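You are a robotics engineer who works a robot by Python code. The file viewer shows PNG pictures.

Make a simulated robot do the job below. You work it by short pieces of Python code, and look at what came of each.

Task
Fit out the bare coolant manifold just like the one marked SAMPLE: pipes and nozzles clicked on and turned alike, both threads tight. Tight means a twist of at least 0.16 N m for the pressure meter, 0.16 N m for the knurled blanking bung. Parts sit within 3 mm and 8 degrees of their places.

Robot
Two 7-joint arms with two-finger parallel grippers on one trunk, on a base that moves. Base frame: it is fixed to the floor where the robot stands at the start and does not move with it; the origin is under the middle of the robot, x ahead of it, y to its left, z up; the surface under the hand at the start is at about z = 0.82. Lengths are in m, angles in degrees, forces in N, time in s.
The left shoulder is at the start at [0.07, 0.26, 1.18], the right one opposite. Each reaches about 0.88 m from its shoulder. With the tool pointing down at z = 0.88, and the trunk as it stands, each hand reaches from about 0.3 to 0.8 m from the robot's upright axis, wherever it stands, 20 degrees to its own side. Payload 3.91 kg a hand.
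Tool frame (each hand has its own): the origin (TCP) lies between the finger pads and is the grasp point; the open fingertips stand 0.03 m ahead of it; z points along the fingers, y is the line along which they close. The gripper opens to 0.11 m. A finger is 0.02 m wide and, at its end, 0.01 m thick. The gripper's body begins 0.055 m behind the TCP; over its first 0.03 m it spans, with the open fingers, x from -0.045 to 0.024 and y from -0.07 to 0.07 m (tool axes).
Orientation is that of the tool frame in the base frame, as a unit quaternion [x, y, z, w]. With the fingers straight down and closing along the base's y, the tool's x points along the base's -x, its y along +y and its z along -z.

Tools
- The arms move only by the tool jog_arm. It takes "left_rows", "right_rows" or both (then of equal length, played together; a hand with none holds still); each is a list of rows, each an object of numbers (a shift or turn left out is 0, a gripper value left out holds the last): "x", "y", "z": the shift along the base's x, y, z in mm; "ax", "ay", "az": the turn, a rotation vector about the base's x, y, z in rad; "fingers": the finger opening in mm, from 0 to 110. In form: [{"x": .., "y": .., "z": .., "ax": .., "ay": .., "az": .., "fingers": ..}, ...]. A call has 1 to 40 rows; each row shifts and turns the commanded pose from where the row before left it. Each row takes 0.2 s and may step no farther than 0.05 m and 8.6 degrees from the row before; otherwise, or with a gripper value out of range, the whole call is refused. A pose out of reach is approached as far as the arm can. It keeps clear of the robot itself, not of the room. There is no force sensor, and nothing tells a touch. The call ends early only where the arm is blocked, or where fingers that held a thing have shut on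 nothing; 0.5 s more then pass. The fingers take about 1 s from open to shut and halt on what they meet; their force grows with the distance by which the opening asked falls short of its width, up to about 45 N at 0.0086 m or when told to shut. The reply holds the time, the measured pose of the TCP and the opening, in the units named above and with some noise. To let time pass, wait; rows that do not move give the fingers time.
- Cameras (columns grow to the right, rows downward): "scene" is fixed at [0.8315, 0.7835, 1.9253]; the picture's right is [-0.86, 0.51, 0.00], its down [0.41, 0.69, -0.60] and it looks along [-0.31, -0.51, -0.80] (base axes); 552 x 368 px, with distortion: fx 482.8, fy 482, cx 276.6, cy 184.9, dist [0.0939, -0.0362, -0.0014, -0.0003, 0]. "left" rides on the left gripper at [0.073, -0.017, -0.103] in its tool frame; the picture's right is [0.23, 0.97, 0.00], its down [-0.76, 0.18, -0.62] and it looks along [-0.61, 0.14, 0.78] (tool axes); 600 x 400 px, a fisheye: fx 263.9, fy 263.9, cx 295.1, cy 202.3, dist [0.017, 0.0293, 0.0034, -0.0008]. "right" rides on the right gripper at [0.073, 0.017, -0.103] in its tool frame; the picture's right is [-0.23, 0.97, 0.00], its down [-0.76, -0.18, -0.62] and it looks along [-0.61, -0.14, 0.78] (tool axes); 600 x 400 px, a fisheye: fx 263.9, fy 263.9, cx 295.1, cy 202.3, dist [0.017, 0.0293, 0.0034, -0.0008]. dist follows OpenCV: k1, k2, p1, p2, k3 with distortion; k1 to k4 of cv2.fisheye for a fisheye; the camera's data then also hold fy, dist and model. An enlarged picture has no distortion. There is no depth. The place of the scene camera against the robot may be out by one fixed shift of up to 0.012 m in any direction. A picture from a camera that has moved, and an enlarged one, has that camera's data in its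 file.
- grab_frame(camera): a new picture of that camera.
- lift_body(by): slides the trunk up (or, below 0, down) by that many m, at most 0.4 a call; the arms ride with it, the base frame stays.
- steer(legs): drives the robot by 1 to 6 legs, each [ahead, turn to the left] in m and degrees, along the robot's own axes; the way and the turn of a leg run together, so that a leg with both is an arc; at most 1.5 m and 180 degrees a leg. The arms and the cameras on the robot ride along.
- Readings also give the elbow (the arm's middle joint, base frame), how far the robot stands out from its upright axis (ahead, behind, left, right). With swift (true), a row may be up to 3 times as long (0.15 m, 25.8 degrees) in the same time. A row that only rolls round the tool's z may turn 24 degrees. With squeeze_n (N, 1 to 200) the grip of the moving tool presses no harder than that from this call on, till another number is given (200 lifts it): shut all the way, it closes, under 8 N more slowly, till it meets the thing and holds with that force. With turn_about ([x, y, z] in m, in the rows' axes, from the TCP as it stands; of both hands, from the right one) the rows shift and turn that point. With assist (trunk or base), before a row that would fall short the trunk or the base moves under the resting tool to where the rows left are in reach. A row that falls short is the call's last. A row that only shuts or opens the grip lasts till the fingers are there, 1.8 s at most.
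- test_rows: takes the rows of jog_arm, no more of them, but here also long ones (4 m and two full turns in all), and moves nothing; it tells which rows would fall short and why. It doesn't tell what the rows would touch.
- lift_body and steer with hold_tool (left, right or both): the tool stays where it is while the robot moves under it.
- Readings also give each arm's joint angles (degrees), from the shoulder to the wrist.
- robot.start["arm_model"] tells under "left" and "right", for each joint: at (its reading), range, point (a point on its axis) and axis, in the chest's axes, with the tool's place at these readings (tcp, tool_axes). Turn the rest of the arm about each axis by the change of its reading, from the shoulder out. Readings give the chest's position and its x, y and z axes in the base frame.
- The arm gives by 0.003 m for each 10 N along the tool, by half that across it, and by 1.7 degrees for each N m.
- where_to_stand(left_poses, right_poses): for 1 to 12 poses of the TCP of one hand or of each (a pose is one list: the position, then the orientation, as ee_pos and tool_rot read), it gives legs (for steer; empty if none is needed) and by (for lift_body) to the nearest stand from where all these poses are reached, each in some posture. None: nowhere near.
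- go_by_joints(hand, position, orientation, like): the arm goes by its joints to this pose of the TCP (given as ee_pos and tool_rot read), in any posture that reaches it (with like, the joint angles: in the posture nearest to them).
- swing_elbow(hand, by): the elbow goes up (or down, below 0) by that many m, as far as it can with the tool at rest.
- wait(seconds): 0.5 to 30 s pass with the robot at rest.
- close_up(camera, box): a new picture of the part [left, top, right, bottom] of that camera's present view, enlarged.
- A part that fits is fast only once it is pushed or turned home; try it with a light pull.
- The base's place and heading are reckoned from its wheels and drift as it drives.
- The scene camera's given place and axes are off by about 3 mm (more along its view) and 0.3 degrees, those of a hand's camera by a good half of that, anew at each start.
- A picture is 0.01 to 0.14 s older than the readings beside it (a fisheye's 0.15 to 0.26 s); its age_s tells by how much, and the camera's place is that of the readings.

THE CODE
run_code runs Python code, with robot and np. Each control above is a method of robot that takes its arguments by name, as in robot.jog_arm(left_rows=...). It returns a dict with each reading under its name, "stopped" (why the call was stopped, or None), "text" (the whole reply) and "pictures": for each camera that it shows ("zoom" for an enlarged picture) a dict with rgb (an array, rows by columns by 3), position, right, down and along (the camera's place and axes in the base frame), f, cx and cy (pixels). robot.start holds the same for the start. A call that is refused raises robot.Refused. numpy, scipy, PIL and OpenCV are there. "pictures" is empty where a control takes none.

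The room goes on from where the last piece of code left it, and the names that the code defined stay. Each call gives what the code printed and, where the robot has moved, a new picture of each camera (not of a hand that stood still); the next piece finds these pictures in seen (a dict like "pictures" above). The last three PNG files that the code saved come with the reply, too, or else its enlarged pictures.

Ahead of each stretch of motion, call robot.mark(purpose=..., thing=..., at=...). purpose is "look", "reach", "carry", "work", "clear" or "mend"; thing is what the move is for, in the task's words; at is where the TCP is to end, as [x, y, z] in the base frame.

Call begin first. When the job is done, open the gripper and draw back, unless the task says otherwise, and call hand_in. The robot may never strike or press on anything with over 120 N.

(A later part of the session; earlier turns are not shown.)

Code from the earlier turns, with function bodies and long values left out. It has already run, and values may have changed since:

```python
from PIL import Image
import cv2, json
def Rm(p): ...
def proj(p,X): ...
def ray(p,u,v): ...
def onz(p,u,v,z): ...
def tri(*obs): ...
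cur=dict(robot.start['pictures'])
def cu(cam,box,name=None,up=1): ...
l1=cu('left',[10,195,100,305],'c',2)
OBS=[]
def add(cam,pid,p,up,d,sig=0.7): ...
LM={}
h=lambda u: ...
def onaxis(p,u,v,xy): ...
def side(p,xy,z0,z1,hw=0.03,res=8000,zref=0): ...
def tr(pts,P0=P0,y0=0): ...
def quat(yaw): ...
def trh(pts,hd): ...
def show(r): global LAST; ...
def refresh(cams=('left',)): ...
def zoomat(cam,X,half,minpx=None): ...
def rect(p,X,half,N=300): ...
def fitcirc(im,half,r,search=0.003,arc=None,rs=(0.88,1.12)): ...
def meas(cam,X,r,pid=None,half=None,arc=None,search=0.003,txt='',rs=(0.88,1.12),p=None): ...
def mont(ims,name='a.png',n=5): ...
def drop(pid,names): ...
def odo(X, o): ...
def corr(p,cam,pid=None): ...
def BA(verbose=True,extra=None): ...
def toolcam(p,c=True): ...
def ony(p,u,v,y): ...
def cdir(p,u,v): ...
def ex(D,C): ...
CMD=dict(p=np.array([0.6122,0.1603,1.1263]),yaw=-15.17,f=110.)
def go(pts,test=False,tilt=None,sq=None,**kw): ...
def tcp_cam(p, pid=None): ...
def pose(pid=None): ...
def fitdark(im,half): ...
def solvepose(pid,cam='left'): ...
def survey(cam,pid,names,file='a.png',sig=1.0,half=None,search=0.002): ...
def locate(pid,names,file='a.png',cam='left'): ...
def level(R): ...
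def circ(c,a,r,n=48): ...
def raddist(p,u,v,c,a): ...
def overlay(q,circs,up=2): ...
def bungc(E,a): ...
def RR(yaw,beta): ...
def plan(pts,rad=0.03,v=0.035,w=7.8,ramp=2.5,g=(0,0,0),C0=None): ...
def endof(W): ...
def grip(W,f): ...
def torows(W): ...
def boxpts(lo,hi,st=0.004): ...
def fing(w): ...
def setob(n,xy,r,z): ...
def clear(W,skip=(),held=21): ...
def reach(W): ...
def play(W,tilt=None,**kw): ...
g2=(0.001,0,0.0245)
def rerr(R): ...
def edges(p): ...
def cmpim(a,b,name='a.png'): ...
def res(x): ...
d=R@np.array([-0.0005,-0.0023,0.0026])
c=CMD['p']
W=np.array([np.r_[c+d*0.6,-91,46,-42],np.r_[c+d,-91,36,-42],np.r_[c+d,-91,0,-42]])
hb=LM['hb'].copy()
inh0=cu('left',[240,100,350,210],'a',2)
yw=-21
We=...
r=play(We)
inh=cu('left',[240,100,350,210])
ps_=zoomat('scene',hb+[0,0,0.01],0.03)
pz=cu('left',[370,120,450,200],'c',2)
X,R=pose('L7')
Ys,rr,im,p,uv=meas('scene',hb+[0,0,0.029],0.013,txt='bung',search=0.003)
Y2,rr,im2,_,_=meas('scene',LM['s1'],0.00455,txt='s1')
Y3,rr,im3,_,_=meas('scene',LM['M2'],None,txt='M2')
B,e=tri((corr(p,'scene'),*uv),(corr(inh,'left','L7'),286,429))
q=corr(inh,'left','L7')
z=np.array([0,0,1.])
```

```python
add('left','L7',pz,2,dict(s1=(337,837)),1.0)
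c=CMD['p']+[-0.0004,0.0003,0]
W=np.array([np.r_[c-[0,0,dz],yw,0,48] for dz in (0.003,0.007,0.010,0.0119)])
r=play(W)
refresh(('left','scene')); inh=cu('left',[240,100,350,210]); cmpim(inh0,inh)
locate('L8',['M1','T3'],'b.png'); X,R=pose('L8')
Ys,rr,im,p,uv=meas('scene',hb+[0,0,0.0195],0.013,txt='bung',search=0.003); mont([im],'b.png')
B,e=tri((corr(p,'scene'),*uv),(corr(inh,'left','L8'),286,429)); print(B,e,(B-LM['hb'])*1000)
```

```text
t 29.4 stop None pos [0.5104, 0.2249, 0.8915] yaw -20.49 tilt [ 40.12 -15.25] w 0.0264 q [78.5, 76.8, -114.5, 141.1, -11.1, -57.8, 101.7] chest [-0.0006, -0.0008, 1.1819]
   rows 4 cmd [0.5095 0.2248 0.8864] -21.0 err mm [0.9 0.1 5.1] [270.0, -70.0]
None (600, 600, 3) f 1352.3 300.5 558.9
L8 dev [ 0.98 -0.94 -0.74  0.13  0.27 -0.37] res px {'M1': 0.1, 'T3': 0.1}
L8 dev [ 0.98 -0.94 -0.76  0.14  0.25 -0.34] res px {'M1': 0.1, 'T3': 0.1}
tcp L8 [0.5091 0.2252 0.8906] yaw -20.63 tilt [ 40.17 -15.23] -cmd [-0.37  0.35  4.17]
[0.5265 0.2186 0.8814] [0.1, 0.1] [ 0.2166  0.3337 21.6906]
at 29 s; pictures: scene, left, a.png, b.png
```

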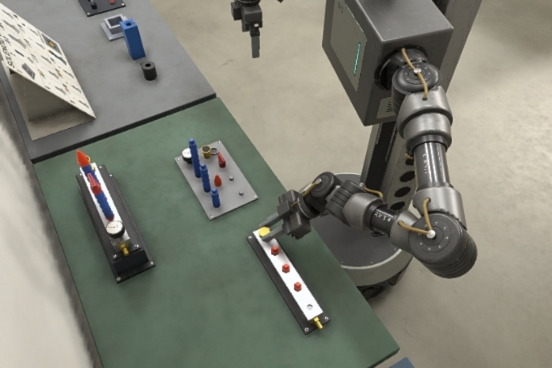

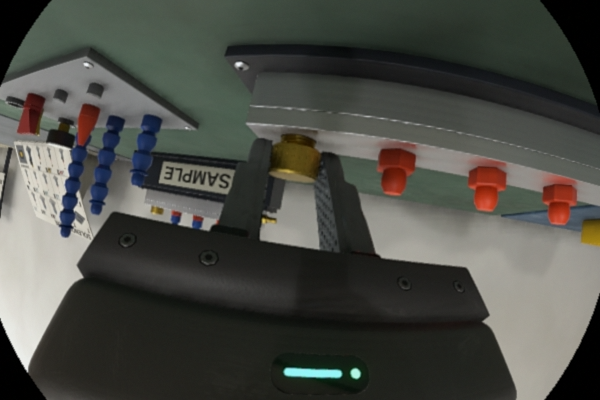

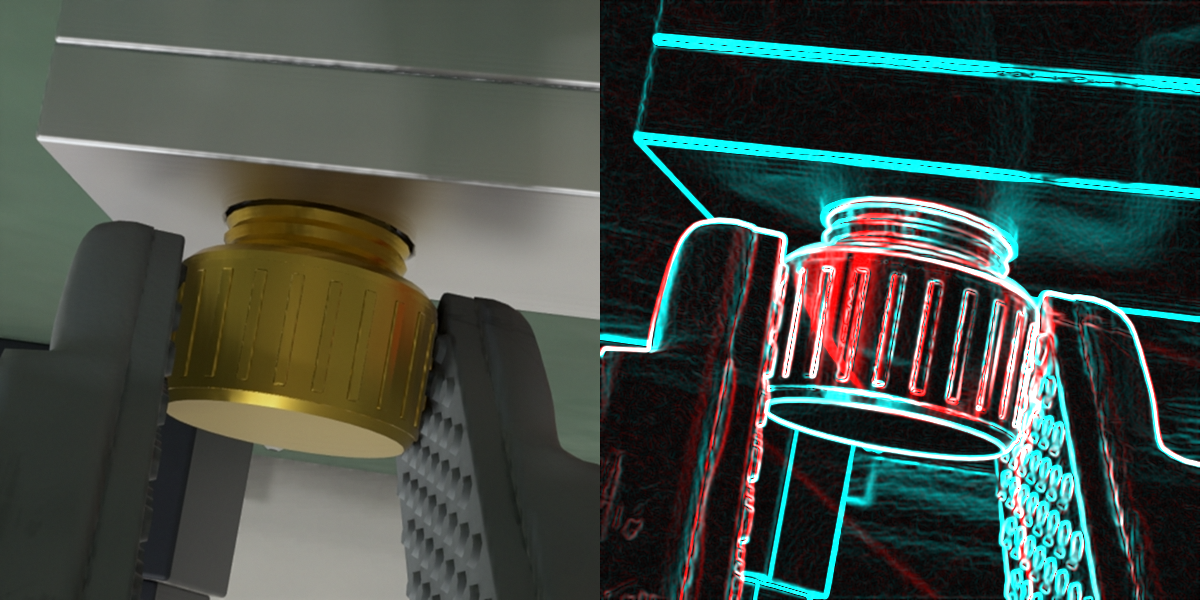

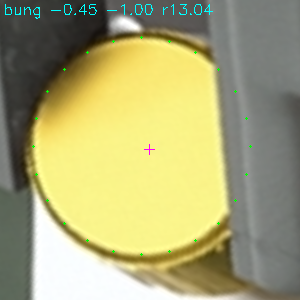

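```python
c=CMD['p'].copy()
W0=np.array([np.r_[c+[0,-0.0002,0.0012],yw,0,48],np.r_[c+[0,-0.0002,0.0012],yw,38,48]])
for y2 in (0,-4,-8,-12):
    W=np.vstack([W0,plan([(hb[0],hb[1],0.8735,yw,38,1,30),(hb[0],hb[1],0.8964-0.0245+0.001,y2,38,1,0)],g=g2[:0]+(0,0,0.0245),C0=endof(W0),rad=0.001)])
    t=reach(W); print(y2,t)
    if 'every row' in t: break
clear(W,held=28)
robot.mark(purpose='reach',thing='knurled blanking bung',at=[float(v) for v in W[-1,:3]])
r=play(W)
locate('L9',['T3','T4','M1','s1','s2','s3']); X,R=pose('L9')
Y,rr,im,p,uv=meas('left',hb+[0,0,0.0217],0.013,'L9',txt='bung',search=0.002,rs=(0.97,1.03)); print('bung in tool',R.T@(Y-X)*1000,rr); mont([im],'b.png')
refresh(('right','scene'));ps_=zoomat('scene',hb+[0,0,0.01],0.03); Image.fromarray(ps_['rgb']).resize((1104,744)).save('c.png')
```

```text
0 every row is in reach
rows 12 clearance mm {('fing', 's1'): (5.9, 1), ('fing', 'bar'): (0.1, 0)}
t 32.2 stop None pos [0.5268, 0.2184, 0.8991] yaw 0.12 tilt [ 0.57 -0.11] w 0.0374 q [110.2, 49.0, -124.4, 118.9, -67.1, 2.0, 171.7] chest [-0.0005, -0.0005, 1.1796]
   rows 12 cmd [0.5263 0.2182 0.8974] 0.0 err mm [0.5 0.2 1.7] [340.0, 0.0]
L9 dev [  1.89  -1.76   0.38 -11.95 -11.41   8.93] res px {'T3': 1.6, 'T4': 1.6, 'M1': 0.0}
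L9 dev [  1.63  -1.82   0.16 -12.83 -10.27   9.9 ] res px {'T3': 1.4, 'T4': 1.5, 'M1': 0.5, 's1': 0.4, 's2': 0.2, 's3': 0.8}
tcp L9 [0.5259 0.2188 0.8992] yaw -0.75 tilt [ 1.22 -0.1 ] -cmd [-0.32  0.53  1.77]
bung in tool [-0.1424 -0.413  17.8077] 0.012950255102040816
at 32 s; pictures: scene, left, a.png, b.png, c.png
```

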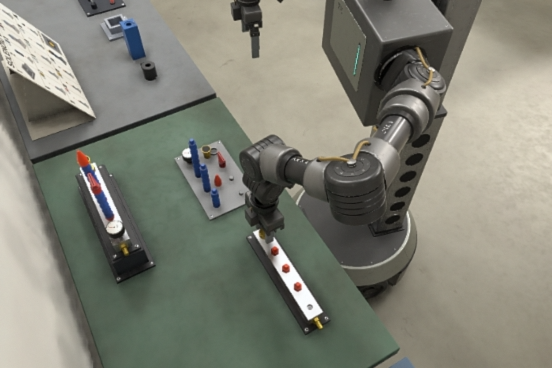

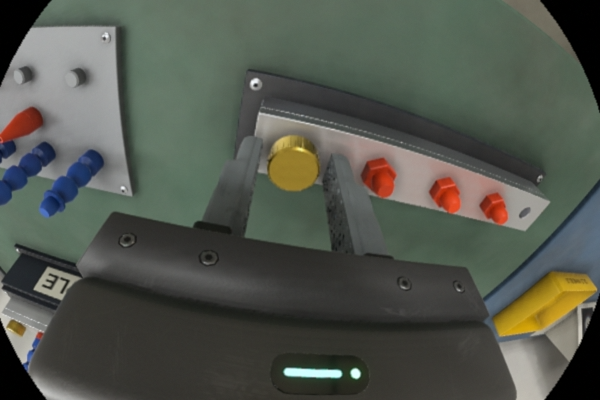

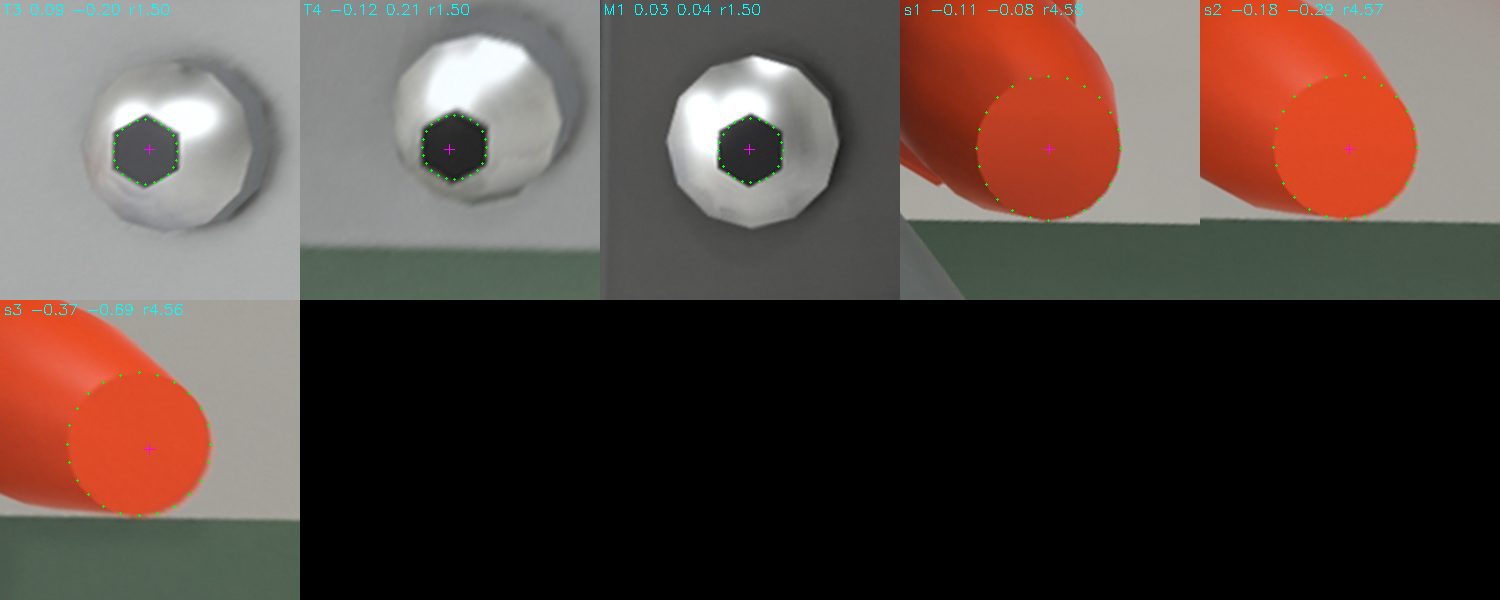

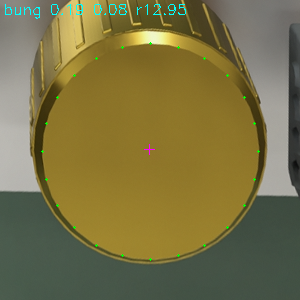

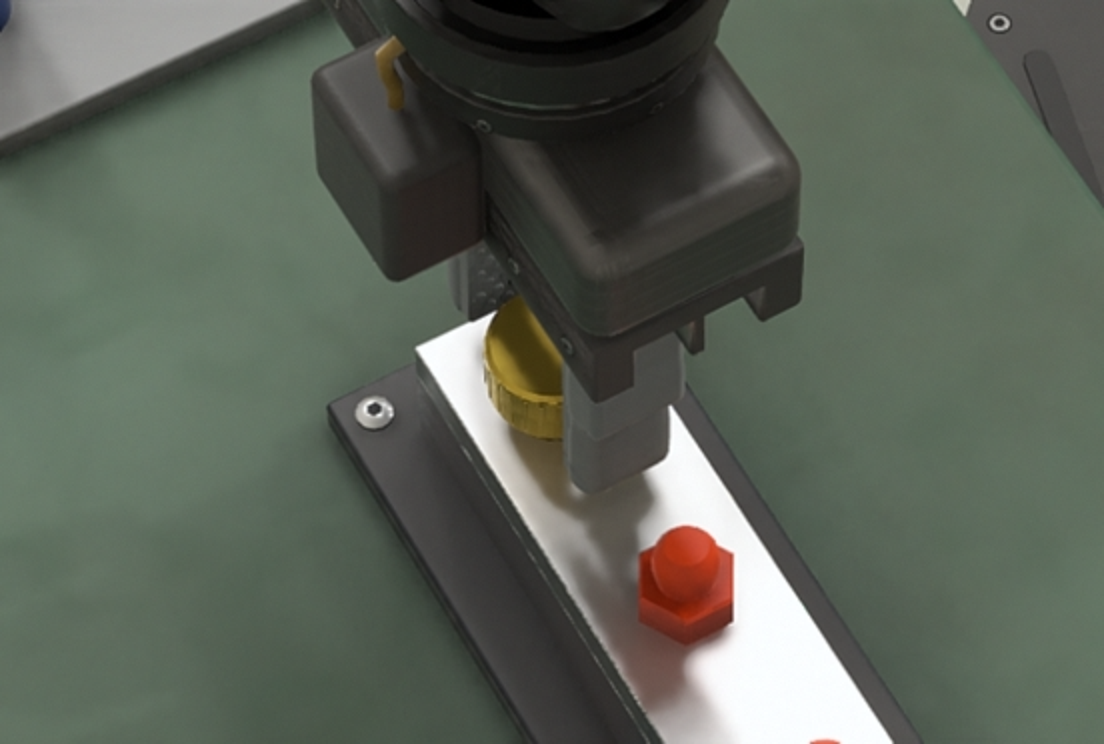

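```python
import time
time.sleep(0.5)
locate('L9',['T3','T4','M1','s1','s2','s3']); X,R=pose('L9')
def twist(dyaw,dz,C0=None,w=22.,dxy=(0,0),f=None,ramp=1.5):
    C=C0 or CMD; n=int(np.ceil(abs(dyaw)/w+ramp)); t=np.arange(n)+.5; sp=np.minimum(1,np.minimum(t,n-t)/ramp); u=np.cumsum(sp)/sp.sum()
    return np.array([np.r_[C['p']+k*np.r_[dxy,dz],C['yaw']+k*dyaw,C['f'] if f is None else f,0] for k in u])
c=CMD['p']+[0.0002,-0.0004,-0.0004]
W0=np.array([np.r_[c,0,33,0],np.r_[c,0,0,0],np.r_[c-[0,0,0.0015],-3,0,0]])
W=np.vstack([W0,twist(-327,-0.002,endof(W0))])
clear(W,held=28)
try: print(reach(W))
except robot.Refused as e: print(e)
robot.mark(purpose='work',thing='knurled blanking bung',at=[float(v) for v in W[-1,:3]])
try: r=play(W,squeeze_n=20)
except robot.Refused as e: print('refused',e)
```

```text
L9 dev [  1.89  -1.76   0.38 -11.95 -11.41   8.93] res px {'T3': 1.6, 'T4': 1.6, 'M1': 0.0}
L9 dev [  1.63  -1.82   0.17 -12.8  -10.3    9.9 ] res px {'T3': 1.4, 'T4': 1.5, 'M1': 0.5, 's1': 0.4, 's2': 0.1, 's3': 0.8}
tcp L9 [0.5259 0.2188 0.8992] yaw -0.75 tilt [ 1.22 -0.1 ] -cmd [-0.32  0.53  1.77]
rows 20 clearance mm {('fing', 's1'): (13.7, 12), ('fing', 'bar'): (3.5, 18)}
every row is in reach
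t 37.2 stop None pos [0.5262, 0.2184, 0.8975] yaw 30.13 tilt [ 0.5 -0.1] w 0.027 q [110.1, 48.7, -124.9, 118.6, -66.6, 2.1, -158.4] chest [-0.0012, -0.0006, 1.1785]
   rows 20 cmd [0.5265 0.2178 0.8935] -330.0 err mm [-0.3  0.6  4. ] [10.0, -330.0]
at 37 s; pictures: scene, left, a.png
```

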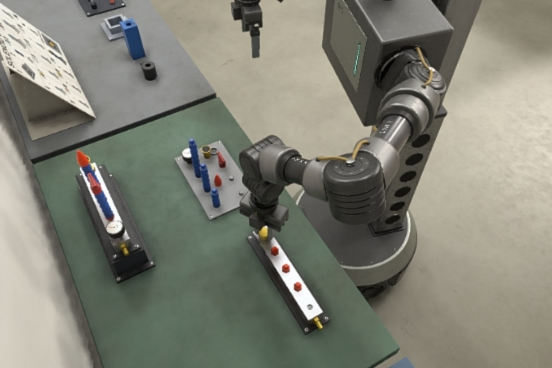

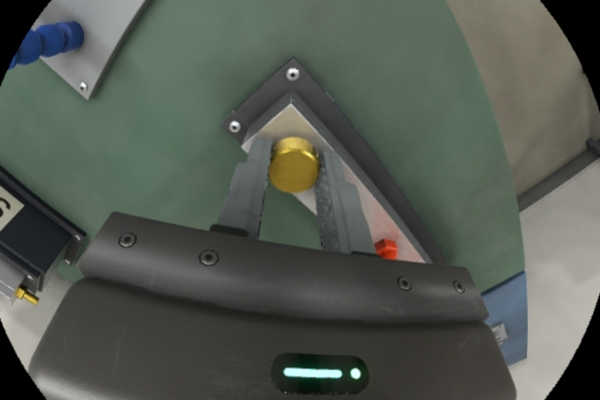

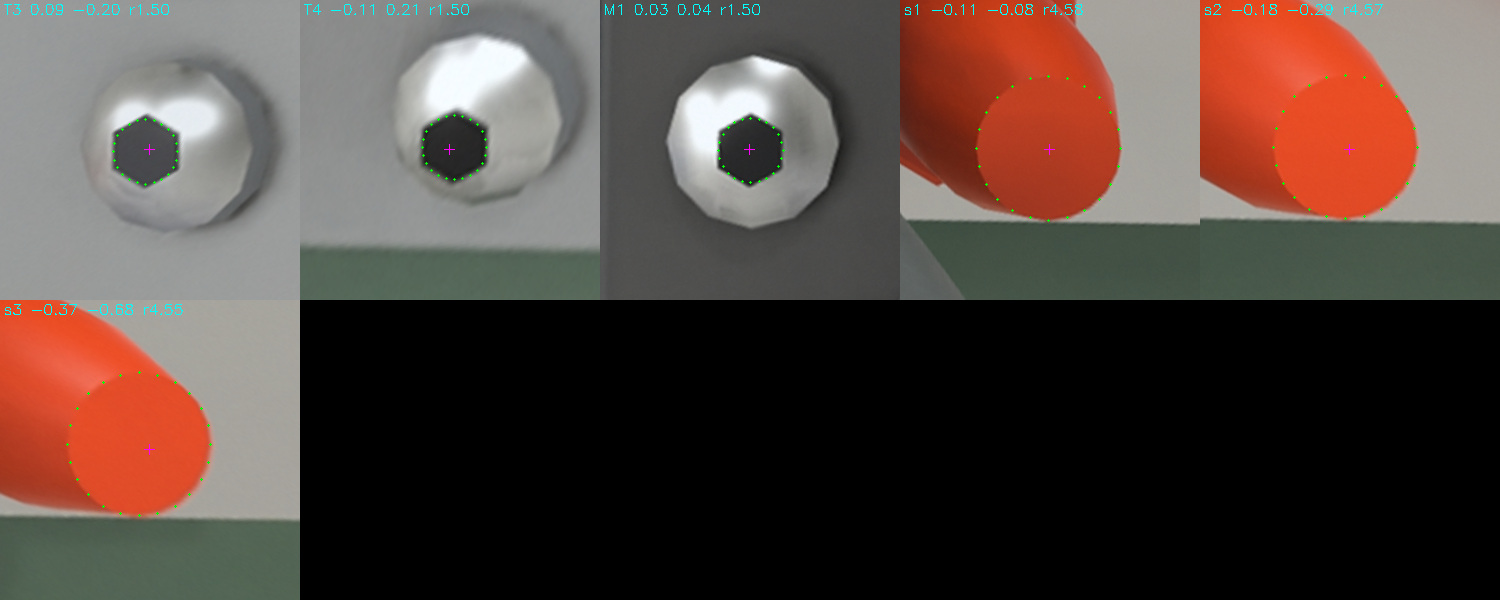

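```python
def bungtop(pid,zguess,r=0.013,c=None,file='b.png'):
    c=LM['hb'] if c is None else c
    Y,rr,im,p,uv=meas('left',c+[0,0,zguess],r,pid,txt='top',search=0.003,rs=(0.97,1.03))
    Z,e=onaxis(corr(p,'left',pid),*uv,c)
    Y,rr,im,p,uv=meas('left',np.r_[c[:2],Z[2]],r,pid,txt='top',search=0.0007,rs=(0.985,1.015),p=p)
    Z,e=onaxis(corr(p,'left',pid),*uv,c); X,R=tcp_cam(cur['left'],pid)
    print('top over bar %.2f mm, side miss %.2f, r %.2f'%((Z[2]-c[2])*1e3,e*1e3,rr*1e3),'in tool',R.T@(Z-X)*1000); mont([im],file); return Z
locate('L10',['T4','M1','M2']); X,R=pose('L10'); Z=bungtop('L10',0.020)
refresh(('scene',)); Ys,rr,im,p,uv=meas('scene',Z,0.013,txt='bung',search=0.002); print(onaxis(corr(p,'scene'),*uv,LM['hb'])[0]-LM['hb'])
inh=cu('left',[240,90,350,200],'c',2)
```

```text
L10 dev [  1.43  -0.98   0.68  -0.61   6.81 -55.7 ] res px {'T4': 0.5, 'M1': 5.0, 'M2': 13.4}
L10 dev [ -3.61  -1.44   1.65  -1.03  39.17 -58.56] res px {'T4': 0.8, 'M1': 1.8, 'M2': 1.4}
tcp L10 [0.5255 0.2185 0.8957] yaw 34.15 tilt [ 0.8 -0.3] -cmd [-0.97  0.72  2.17]
top over bar 19.78 mm, side miss 0.12, r 12.90 in tool [-0.2877 -0.3799 16.2279]
[-0.0002  0.0001  0.02  ]
c (600, 600, 3) f 1335.6 300.5 611.5
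at 37 s; pictures: a.png, b.png, c.png
```

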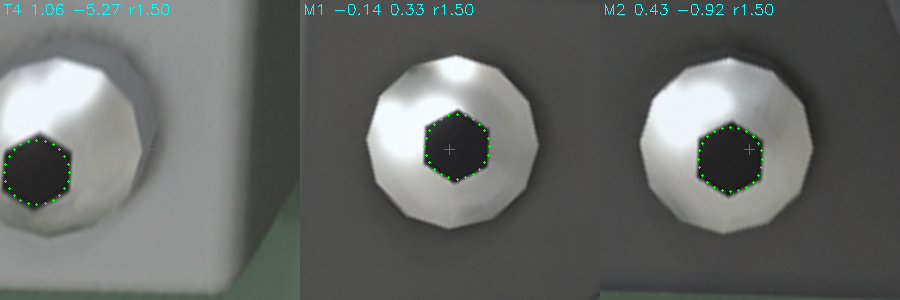

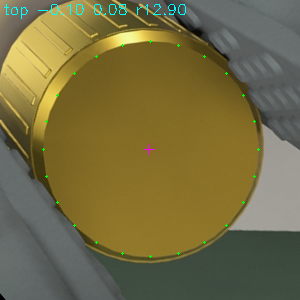

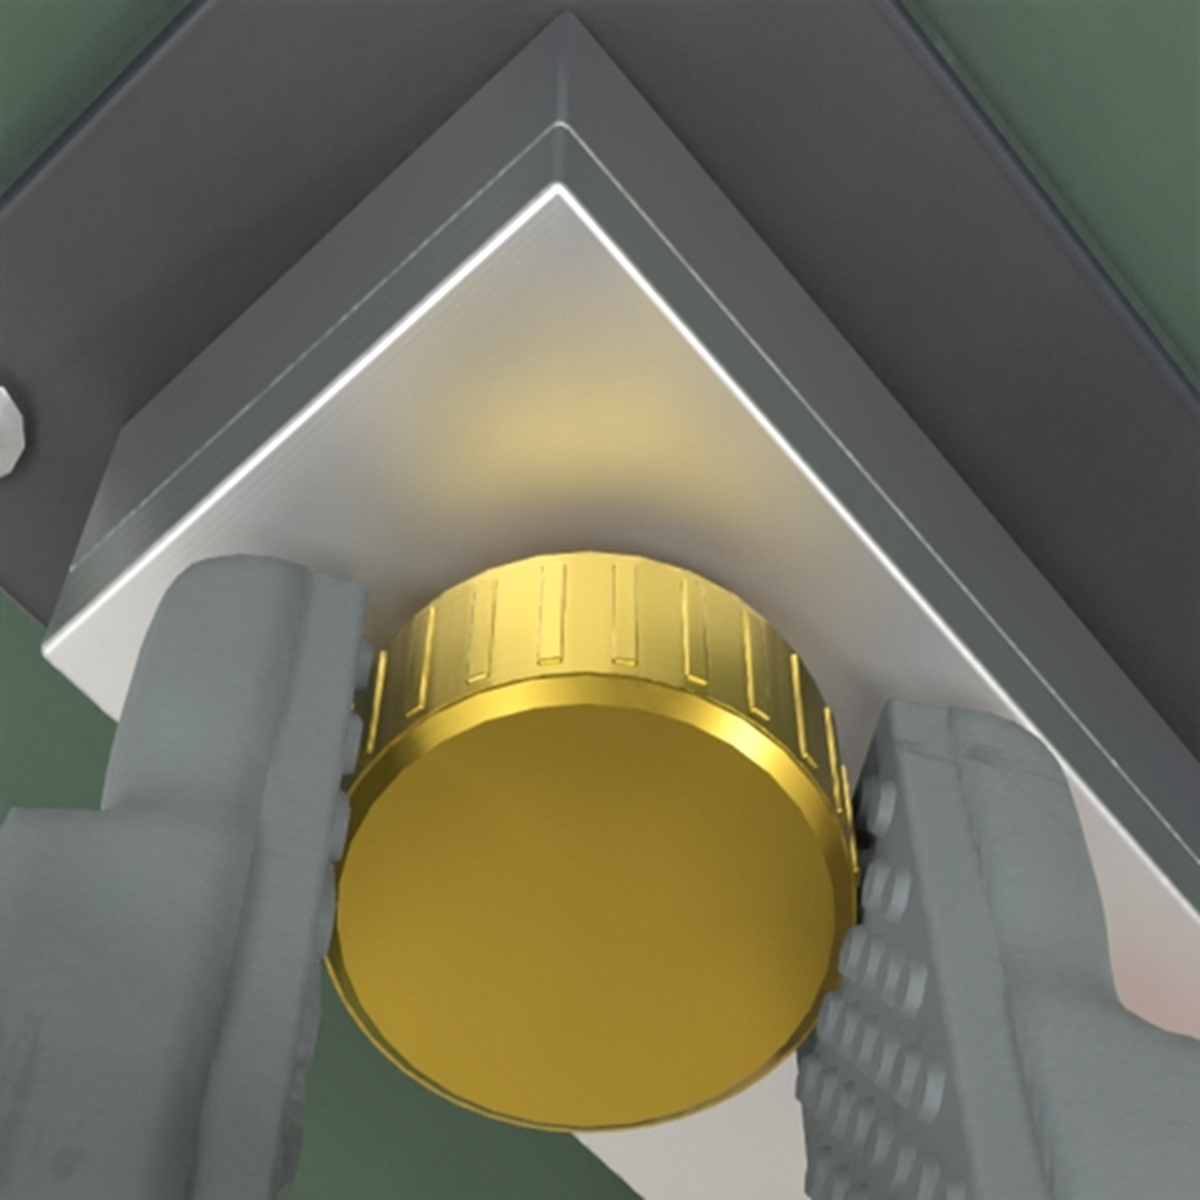

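```python
OBS[:]=[o for o in OBS if o[1] not in ('L9','L10')]
def rest(W,n=1): return np.vstack([W]+[W[-1]]*n)
def play(W,tilt=None,**kw):
    W=np.array(W,float); rows=torows(W)
    if tilt is not None:
        mv=[r for r in rows if abs(r['x'])+abs(r['y'])+abs(r['z'])>1e-3 and abs(r['az'])<np.radians(8.3)][:3]
        for r in mv: r['ax']+=float(tilt[0]/len(mv)); r['ay']+=float(tilt[1]/len(mv))
    t=robot.test_rows(left_rows=rows)['text']
    if 'every row is in reach' not in t: print(t); raise RuntimeError('not in reach')
    r=robot.jog_arm(left_rows=rows,**kw); CMD.update(endof(W)); show(r)
    print('   rows',len(rows),'cmd',CMD['p'],round(CMD['yaw'],2),'err mm',((np.array(r['left_ee_pos'])-CMD['p'])*1000).round(1),r.get("left joints allow a turn about the tool's z of"))
    if r['stopped']: raise RuntimeError(r['stopped'])
    return r
def stroke(xy,z0,y0,dyaw,pitch,fo):
    A=grip(None,fo); c=CMD['p']
    B=twist(y0-CMD['yaw'],z0-c[2],endof(A),w=23.5,dxy=np.array(xy)-c[:2]); B=grip(B,0)
    C=twist(dyaw,dyaw/360*pitch,endof(B))
    return np.vstack([A,B,C])
xy=(0.5268,0.2181)
robot.mark(purpose='work',thing='knurled blanking bung',at=[xy[0],xy[1],0.8909])
r=play(stroke(xy,0.8946,-2,-335,0.002,38),tilt=(0.0017,0.0087))
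r=play(rest(stroke(xy,CMD['p'][2],-2,-335,0.002,38)))
locate('L11',['T4','M1','M2']); X,R=pose('L11'); Z=bungtop('L11',0.0162)
refresh(('scene',)); Ys,rr,im,p,uv=meas('scene',Z,0.013,txt='bung',search=0.002); print(onaxis(corr(p,'scene'),*uv,LM['hb'])[0]-LM['hb'])
inh0=cu('left',[250,120,340,210],'c',2)
```

```text
t 46.5 stop None pos [0.5273, 0.218, 0.8947] yaw 22.96 tilt [-0.18 -0.27] w 0.0272 q [110.0, 48.4, -126.0, 117.9, -65.5, 2.6, -166.1] chest [0.0005, 0.0004, 1.1799]
   rows 35 cmd [0.5268 0.2181 0.8927] -337.0 err mm [ 0.5 -0.1  2. ] [0.0, -340.0]
t 55.6 stop None pos [0.5277, 0.2181, 0.8942] yaw 22.96 tilt [0.11 0.02] w 0.0272 q [110.7, 48.1, -126.6, 118.2, -65.2, 2.4, -165.8] chest [0.0017, -0.0001, 1.1787]
   rows 36 cmd [0.5268 0.2181 0.8909] -337.0 err mm [0.9 0.  3.3] [0.0, -340.0]
L11 dev [ -2.28   0.49   2.    -0.99  22.69 -35.78] res px {'T4': 0.6, 'M1': 1.5, 'M2': 1.3}
L11 dev [ -2.29   0.48   2.01  -0.99  22.76 -35.91] res px {'T4': 0.6, 'M1': 1.5, 'M2': 1.3}
tcp L11 [0.5267 0.2189 0.8925] yaw 25.28 tilt [ 0.22 -0.21] -cmd [-0.06  0.85  1.61]
top over bar 16.54 mm, side miss 0.03, r 12.85 in tool [ 0.7755 -0.338  16.2758]
[ 0.0002 -0.0001  0.0164]
c (600, 600, 3) f 1690.3 300.6 549.5
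at 56 s; pictures: scene, left, a.png, b.png, c.png
```

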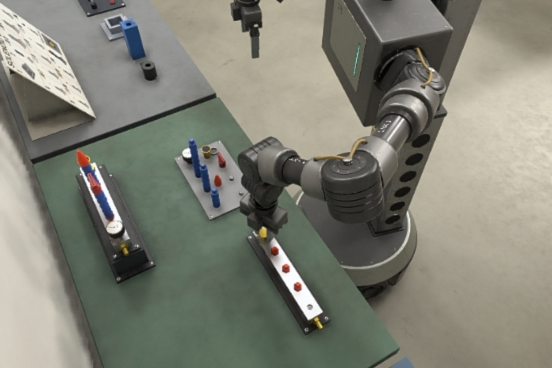

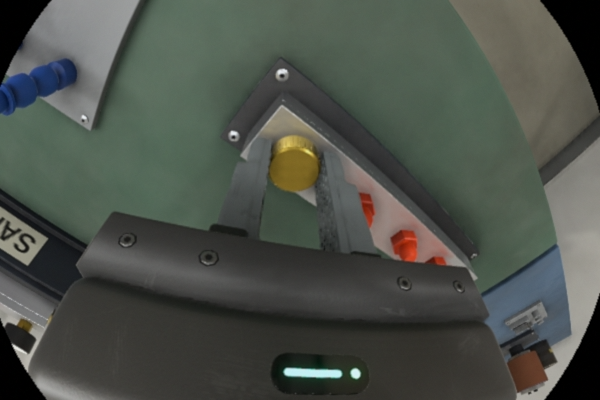

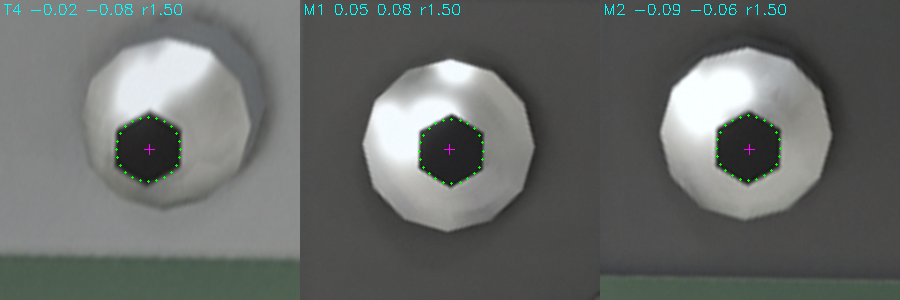

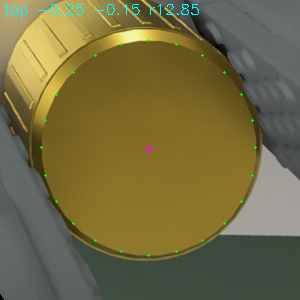

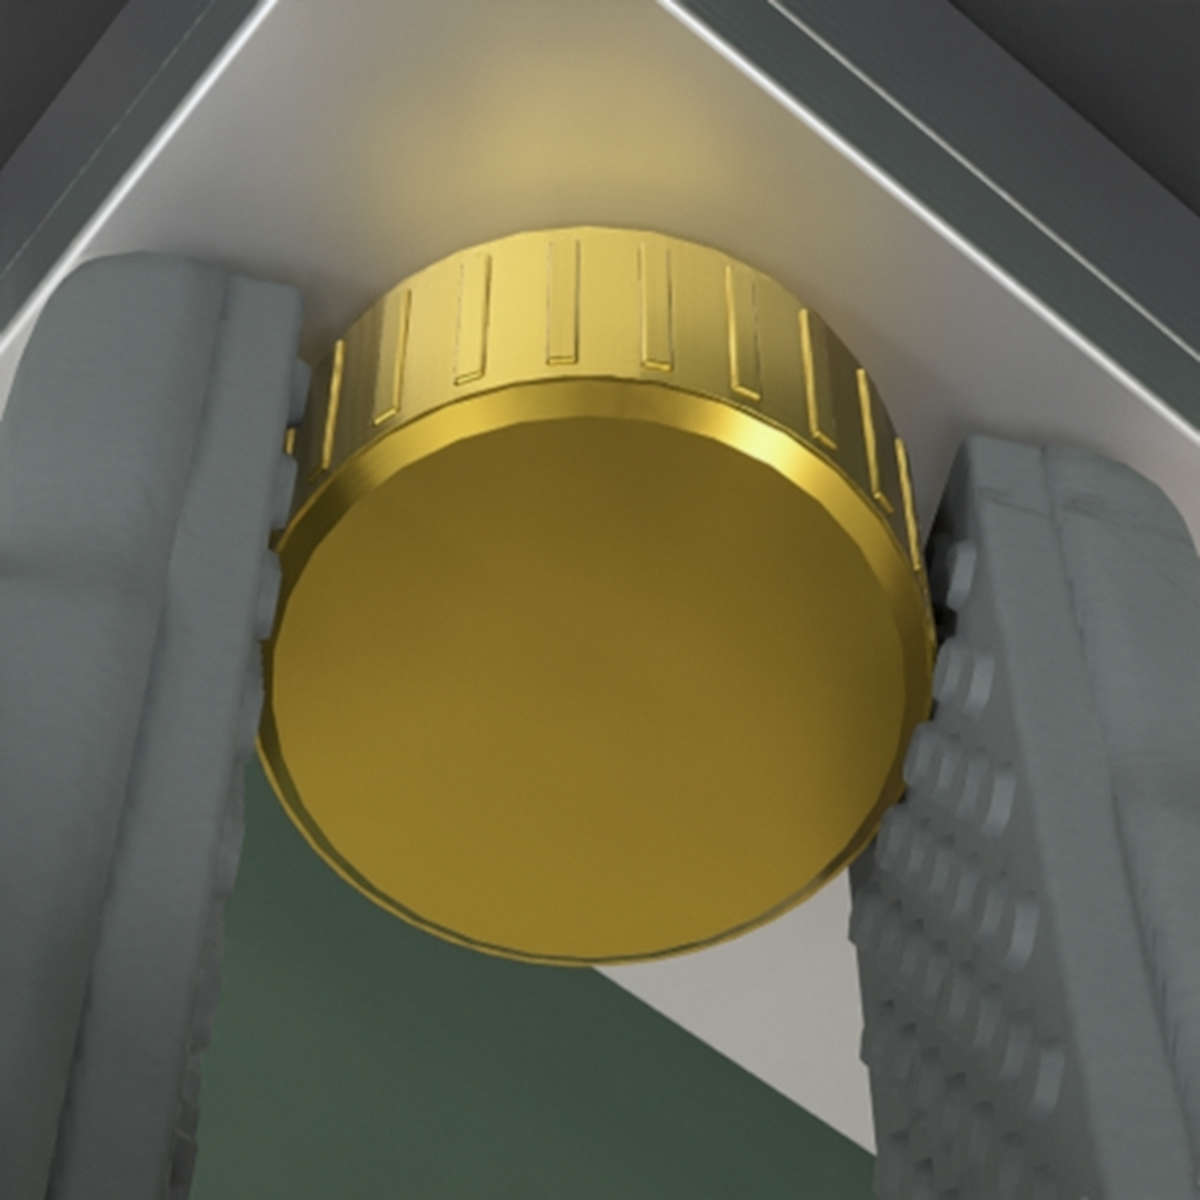

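```python
xy=(0.5265,0.2178)
A=grip(None,38); B=grip(twist(335,0.8918-CMD['p'][2],endof(A),w=23.5,dxy=np.array(xy)-CMD['p'][:2]),0)
robot.mark(purpose='work',thing='knurled blanking bung',at=[xy[0],xy[1],0.8903])
r=play(np.vstack([A,B])); refresh(('left',)); k0=cu('left',[250,120,340,210])
r=play(rest(twist(-255,-0.0013),3))
locate('L12',['M1','M2','T3'],'b.png') if False else refresh(('left',))
k1=cu('left',[250,120,340,210]); cmpim(k0,k1,'a.png'); pose()
refresh(('scene',)); Ys,rr,im,p,uv=meas('scene',LM['hb']+[0,0,0.015],0.013,txt='bung',search=0.002); print(onaxis(corr(p,'scene'),*uv,LM['hb'])[0]-LM['hb']); mont([im],'b.png')
```

```text
t 60.7 stop None pos [0.5264, 0.2182, 0.8952] yaw -1.83 tilt [0.   0.11] w 0.0272 q [103.2, 50.8, -114.1, 117.6, -74.1, 1.1, 168.5] chest [0.0011, 0.0008, 1.1792]
   rows 18 cmd [0.5265 0.2178 0.8918] -2.0 err mm [-0.1  0.4  3.4] [340.0, 0.0]
None (600, 600, 3) f 1690.3 300.6 549.5
t 64.2 stop None pos [0.5266, 0.2184, 0.8936] yaw 103.24 tilt [0.07 0.09] w 0.0272 q [109.5, 48.4, -125.2, 118.1, -66.2, 1.9, -85.5] chest [0.0003, 0.0006, 1.1804]
   rows 17 cmd [0.5265 0.2178 0.8905] -257.0 err mm [0.1 0.6 3.1] [80.0, -260.0]
None (600, 600, 3) f 1690.3 300.6 549.5
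tcp None [0.5253 0.2189 0.895 ] yaw 103.21 tilt [-0.04  0.05] -cmd [-1.23  1.07  4.47]
[-0.0001  0.0001  0.0159]
at 64 s; pictures: scene, left, a.png, b.png
```

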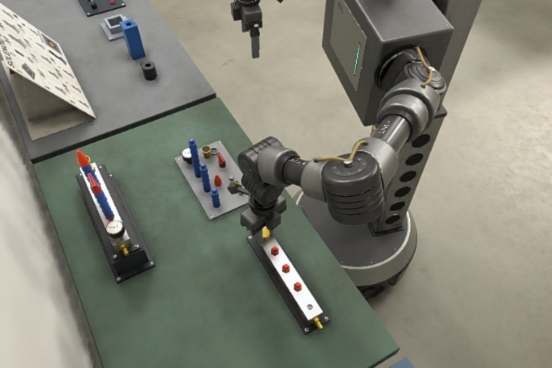

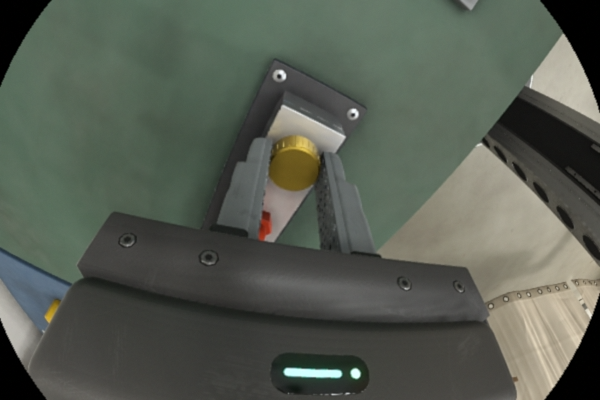

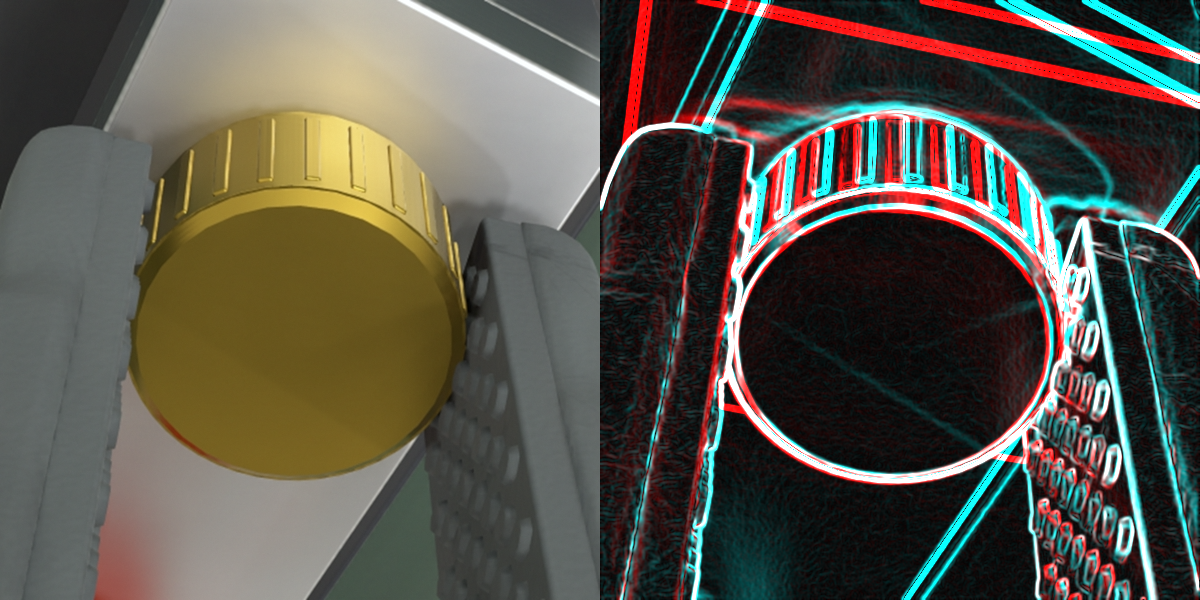

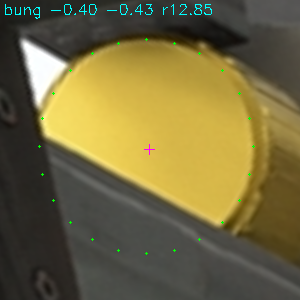

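```python
def unroll(q,c,r,z0,z1,a0,a1,res=8):
    A=np.radians(np.arange(a0,a1,1/res)); Zs=np.linspace(z1,z0,120); AA,ZZ=np.meshgrid(A,Zs)
    P=np.stack([c[0]+r*np.cos(AA),c[1]+r*np.sin(AA),ZZ],-1); uv=proj(q,P.reshape(-1,3)).reshape(*AA.shape,2).astype(np.float32)
    im=cv2.remap(np.ascontiguousarray(q['rgb']),uv[...,0],uv[...,1],cv2.INTER_CUBIC)
    for a in range(a0,a1,15): cv2.line(im,((a-a0)*res,0),((a-a0)*res,12),(255,0,255),1); cv2.putText(im,str(a),((a-a0)*res+2,12),0,0.4,(255,0,255),1)
    return im
locate('L12',['M1','M2']); X,R=pose('L12'); Z=bungtop('L12',0.0155)
U=[unroll(corr(k1,'left','L12'),LM['hb'],0.0142,Z[2]-0.016,Z[2],225,360)]
robot.mark(purpose='work',thing='knurled blanking bung',at=[float(v) for v in CMD['p']])
W=rest(np.vstack([grip(None,0),twist(-20,0,w=6)]),3)
rows=torows(W); rows[0]['fingers']=0
r=robot.jog_arm(left_rows=rows,squeeze_n=35); CMD.update(endof(W)); show(r)
locate('L13',['M1','M2']); X,R=pose('L13'); Z=bungtop('L13',0.0155)
k2=cu('left',[250,120,340,210]); cmpim(k1,k2,'a.png')
U.append(unroll(corr(k2,'left','L13'),LM['hb'],0.0142,Z[2]-0.016,Z[2],225,360)); Image.fromarray(np.vstack(U)).save('c.png')
```

```text
L12 dev [-0.74 -1.63  1.08  0.28  0.26 -0.92] res px {'M1': 0.3, 'M2': 0.3}
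L12 dev [-0.76 -1.57  0.93  0.27  0.2  -0.79] res px {'M1': 0.3, 'M2': 0.2}
tcp L12 [0.5262 0.2186 0.8932] yaw 103.26 tilt [-0.01  0.04] -cmd [-0.27  0.79  2.75]
top over bar 16.72 mm, side miss 0.53, r 13.23 in tool [ 0.2633 -0.4634 16.8525]
t 66.1 stop None pos [0.5267, 0.2182, 0.8935] yaw 83.68 tilt [-0.08  0.09] w 0.027 q [109.6, 48.3, -125.4, 117.9, -66.1, 2.1, -105.1] chest [0.0002, 0.0006, 1.1804]
L13 dev [-0.57  1.39  1.2  -0.25  0.36 -1.08] res px {'M1': 0.3, 'M2': 0.4}
L13 dev [-0.57  1.38  1.23 -0.24  0.4  -1.18] res px {'M1': 0.4, 'M2': 0.4}
tcp L13 [0.5262 0.2185 0.8929] yaw 83.69 tilt [0.03 0.03] -cmd [-0.3   0.69  2.43]
top over bar 16.84 mm, side miss 0.26, r 13.24 in tool [ 0.2086 -0.3379 16.4193]
None (600, 600, 3) f 1690.3 300.6 549.5
at 66 s; pictures: scene, left, b.png, a.png, c.png
```

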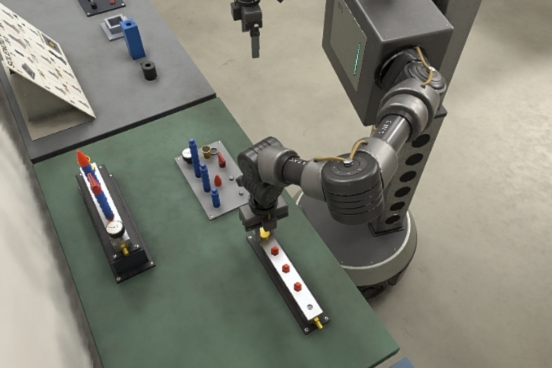

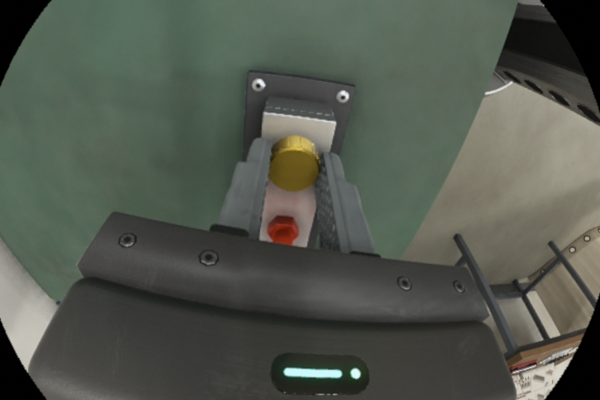

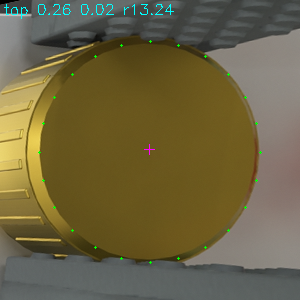

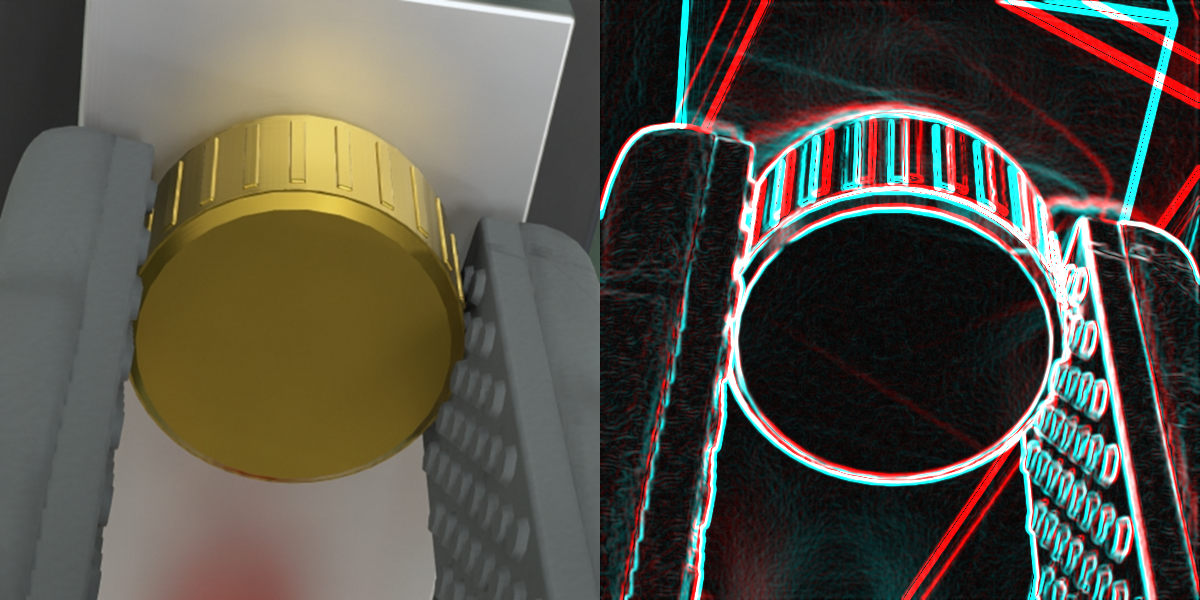

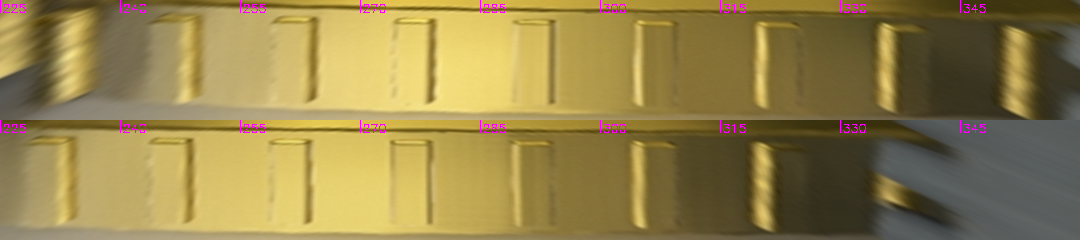

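```python
robot.mark(purpose='clear',thing='knurled blanking bung',at=[float(CMD['p'][0]),float(CMD['p'][1]),0.95])
r=play(grip(None,38))
setob('bung',LM['hb'],0.0145,LM['hb'][2]+0.016)
OFF=np.array([0.0,0.0004,0.0023])
t=LM['ps']-[0,0,0.022]-OFF; c=CMD['p']
W=rest(plan([(c[0],c[1],0.965,-274,38,1.3),(t[0],t[1],0.975,-250,38),(t[0],t[1],t[2]+0.004,-250,38,1.6)],rad=[0.04,0.03]),2)
clear(W)
robot.mark(purpose='reach',thing='short pipe',at=[float(v) for v in t])
r=play(W)
refresh(('left','right','scene'))
```

```text
t 66.9 stop None pos [0.5269, 0.2181, 0.8932] yaw 83.35 tilt [0.01 0.16] w 0.0378 q [109.5, 48.3, -125.4, 117.9, -66.0, 2.1, -105.7] chest [0.0002, 0.0005, 1.1804]
   rows 1 cmd [0.5265 0.2178 0.8905] -277.0 err mm [0.4 0.3 2.7] [60.0, -280.0]
rows 16 clearance mm {('fing', 'bung'): (4.3, 0), ('fing', 'bar'): (5.8, 0), ('fing', 'ps'): (8.4, 10)}
t 70.3 stop None pos [0.5809, 0.0475, 0.884] yaw 110.11 tilt [-0.2  -0.28] w 0.0378 q [102.6, 22.2, -119.4, 94.5, -64.4, 9.9, -73.2] chest [0.0007, -0.0005, 1.1789]
   rows 16 cmd [0.5815 0.0468 0.8796] -250.0 err mm [-0.6  0.7  4.4] [110.0, -250.0]
at 70 s; pictures: scene, left
```

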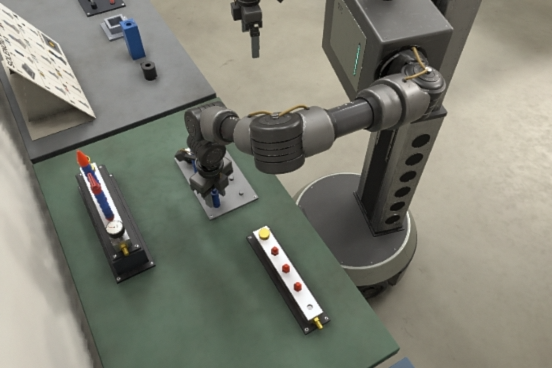

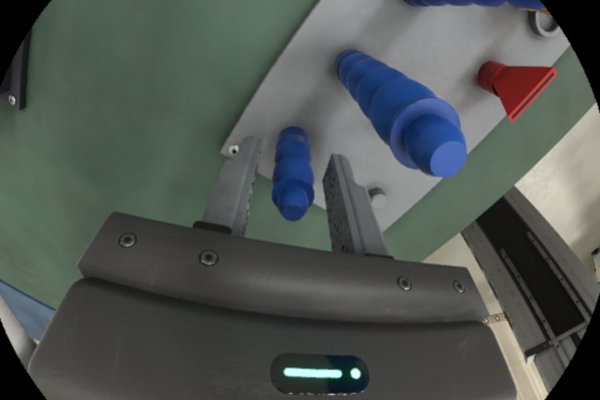

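```python
locate('L14',['T4','ps','pm','peg2']); X,R=pose('L14'); print('ps in tool',R.T@(LM['ps']-X)*1000)
Ys,rr,im,p,uv=meas('scene',LM['hb']+[0,0,0.016],0.013,txt='bung',search=0.002); print(onaxis(corr(p,'scene'),*uv,LM['hb'])[0]-LM['hb'])
pr_=cu('right',[560,84,590,114]); 
q=corr(pr_,'right','R2'); A=side(q,LM['hb'],LM['hb'][2]-0.02,LM['hb'][2]+0.035,0.026,10000,LM['hb'][2])
Bq=side(corr(zoomat('scene',LM['hb'],0.02),'scene'),LM['hb'],LM['hb'][2]-0.02,LM['hb'][2]+0.035,0.026,10000,LM['hb'][2])
sdir=(LM['hm']-LM['hb'])/np.linalg.norm(LM['hm']-LM['hb']); shb=LM['SC1']+(LM['hb']-LM['C1'])
Cq=side(corr(l1,'left','L0'),shb,shb[2]-0.02,shb[2]+0.035,0.026,10000,shb[2]); n=min(len(A),len(Bq),len(Cq))
Image.fromarray(np.hstack([A[:n],Bq[:n],Cq[:n]])).save('b.png')
```

```text
L14 dev [ 0.44  1.55  0.39 -0.26  0.09 -0.04] res px {'T4': 0.0}
L14 dev [ 0.24  1.35  1.61  0.26 -0.38  0.04] res px {'T4': 0.8, 'ps': 1.2, 'pm': 0.6, 'peg2': 0.1}
tcp L14 [0.5808 0.0472 0.8829] yaw 110.04 tilt [-0.17 -0.26] -cmd [-0.74  0.43  3.27]
ps in tool [  0.3356  -0.6114 -17.0283]
[ 0.0001 -0.      0.0158]
None (600, 600, 3) f 365.0 -183.1 782.7
at 70 s; pictures: a.png, b.png
```

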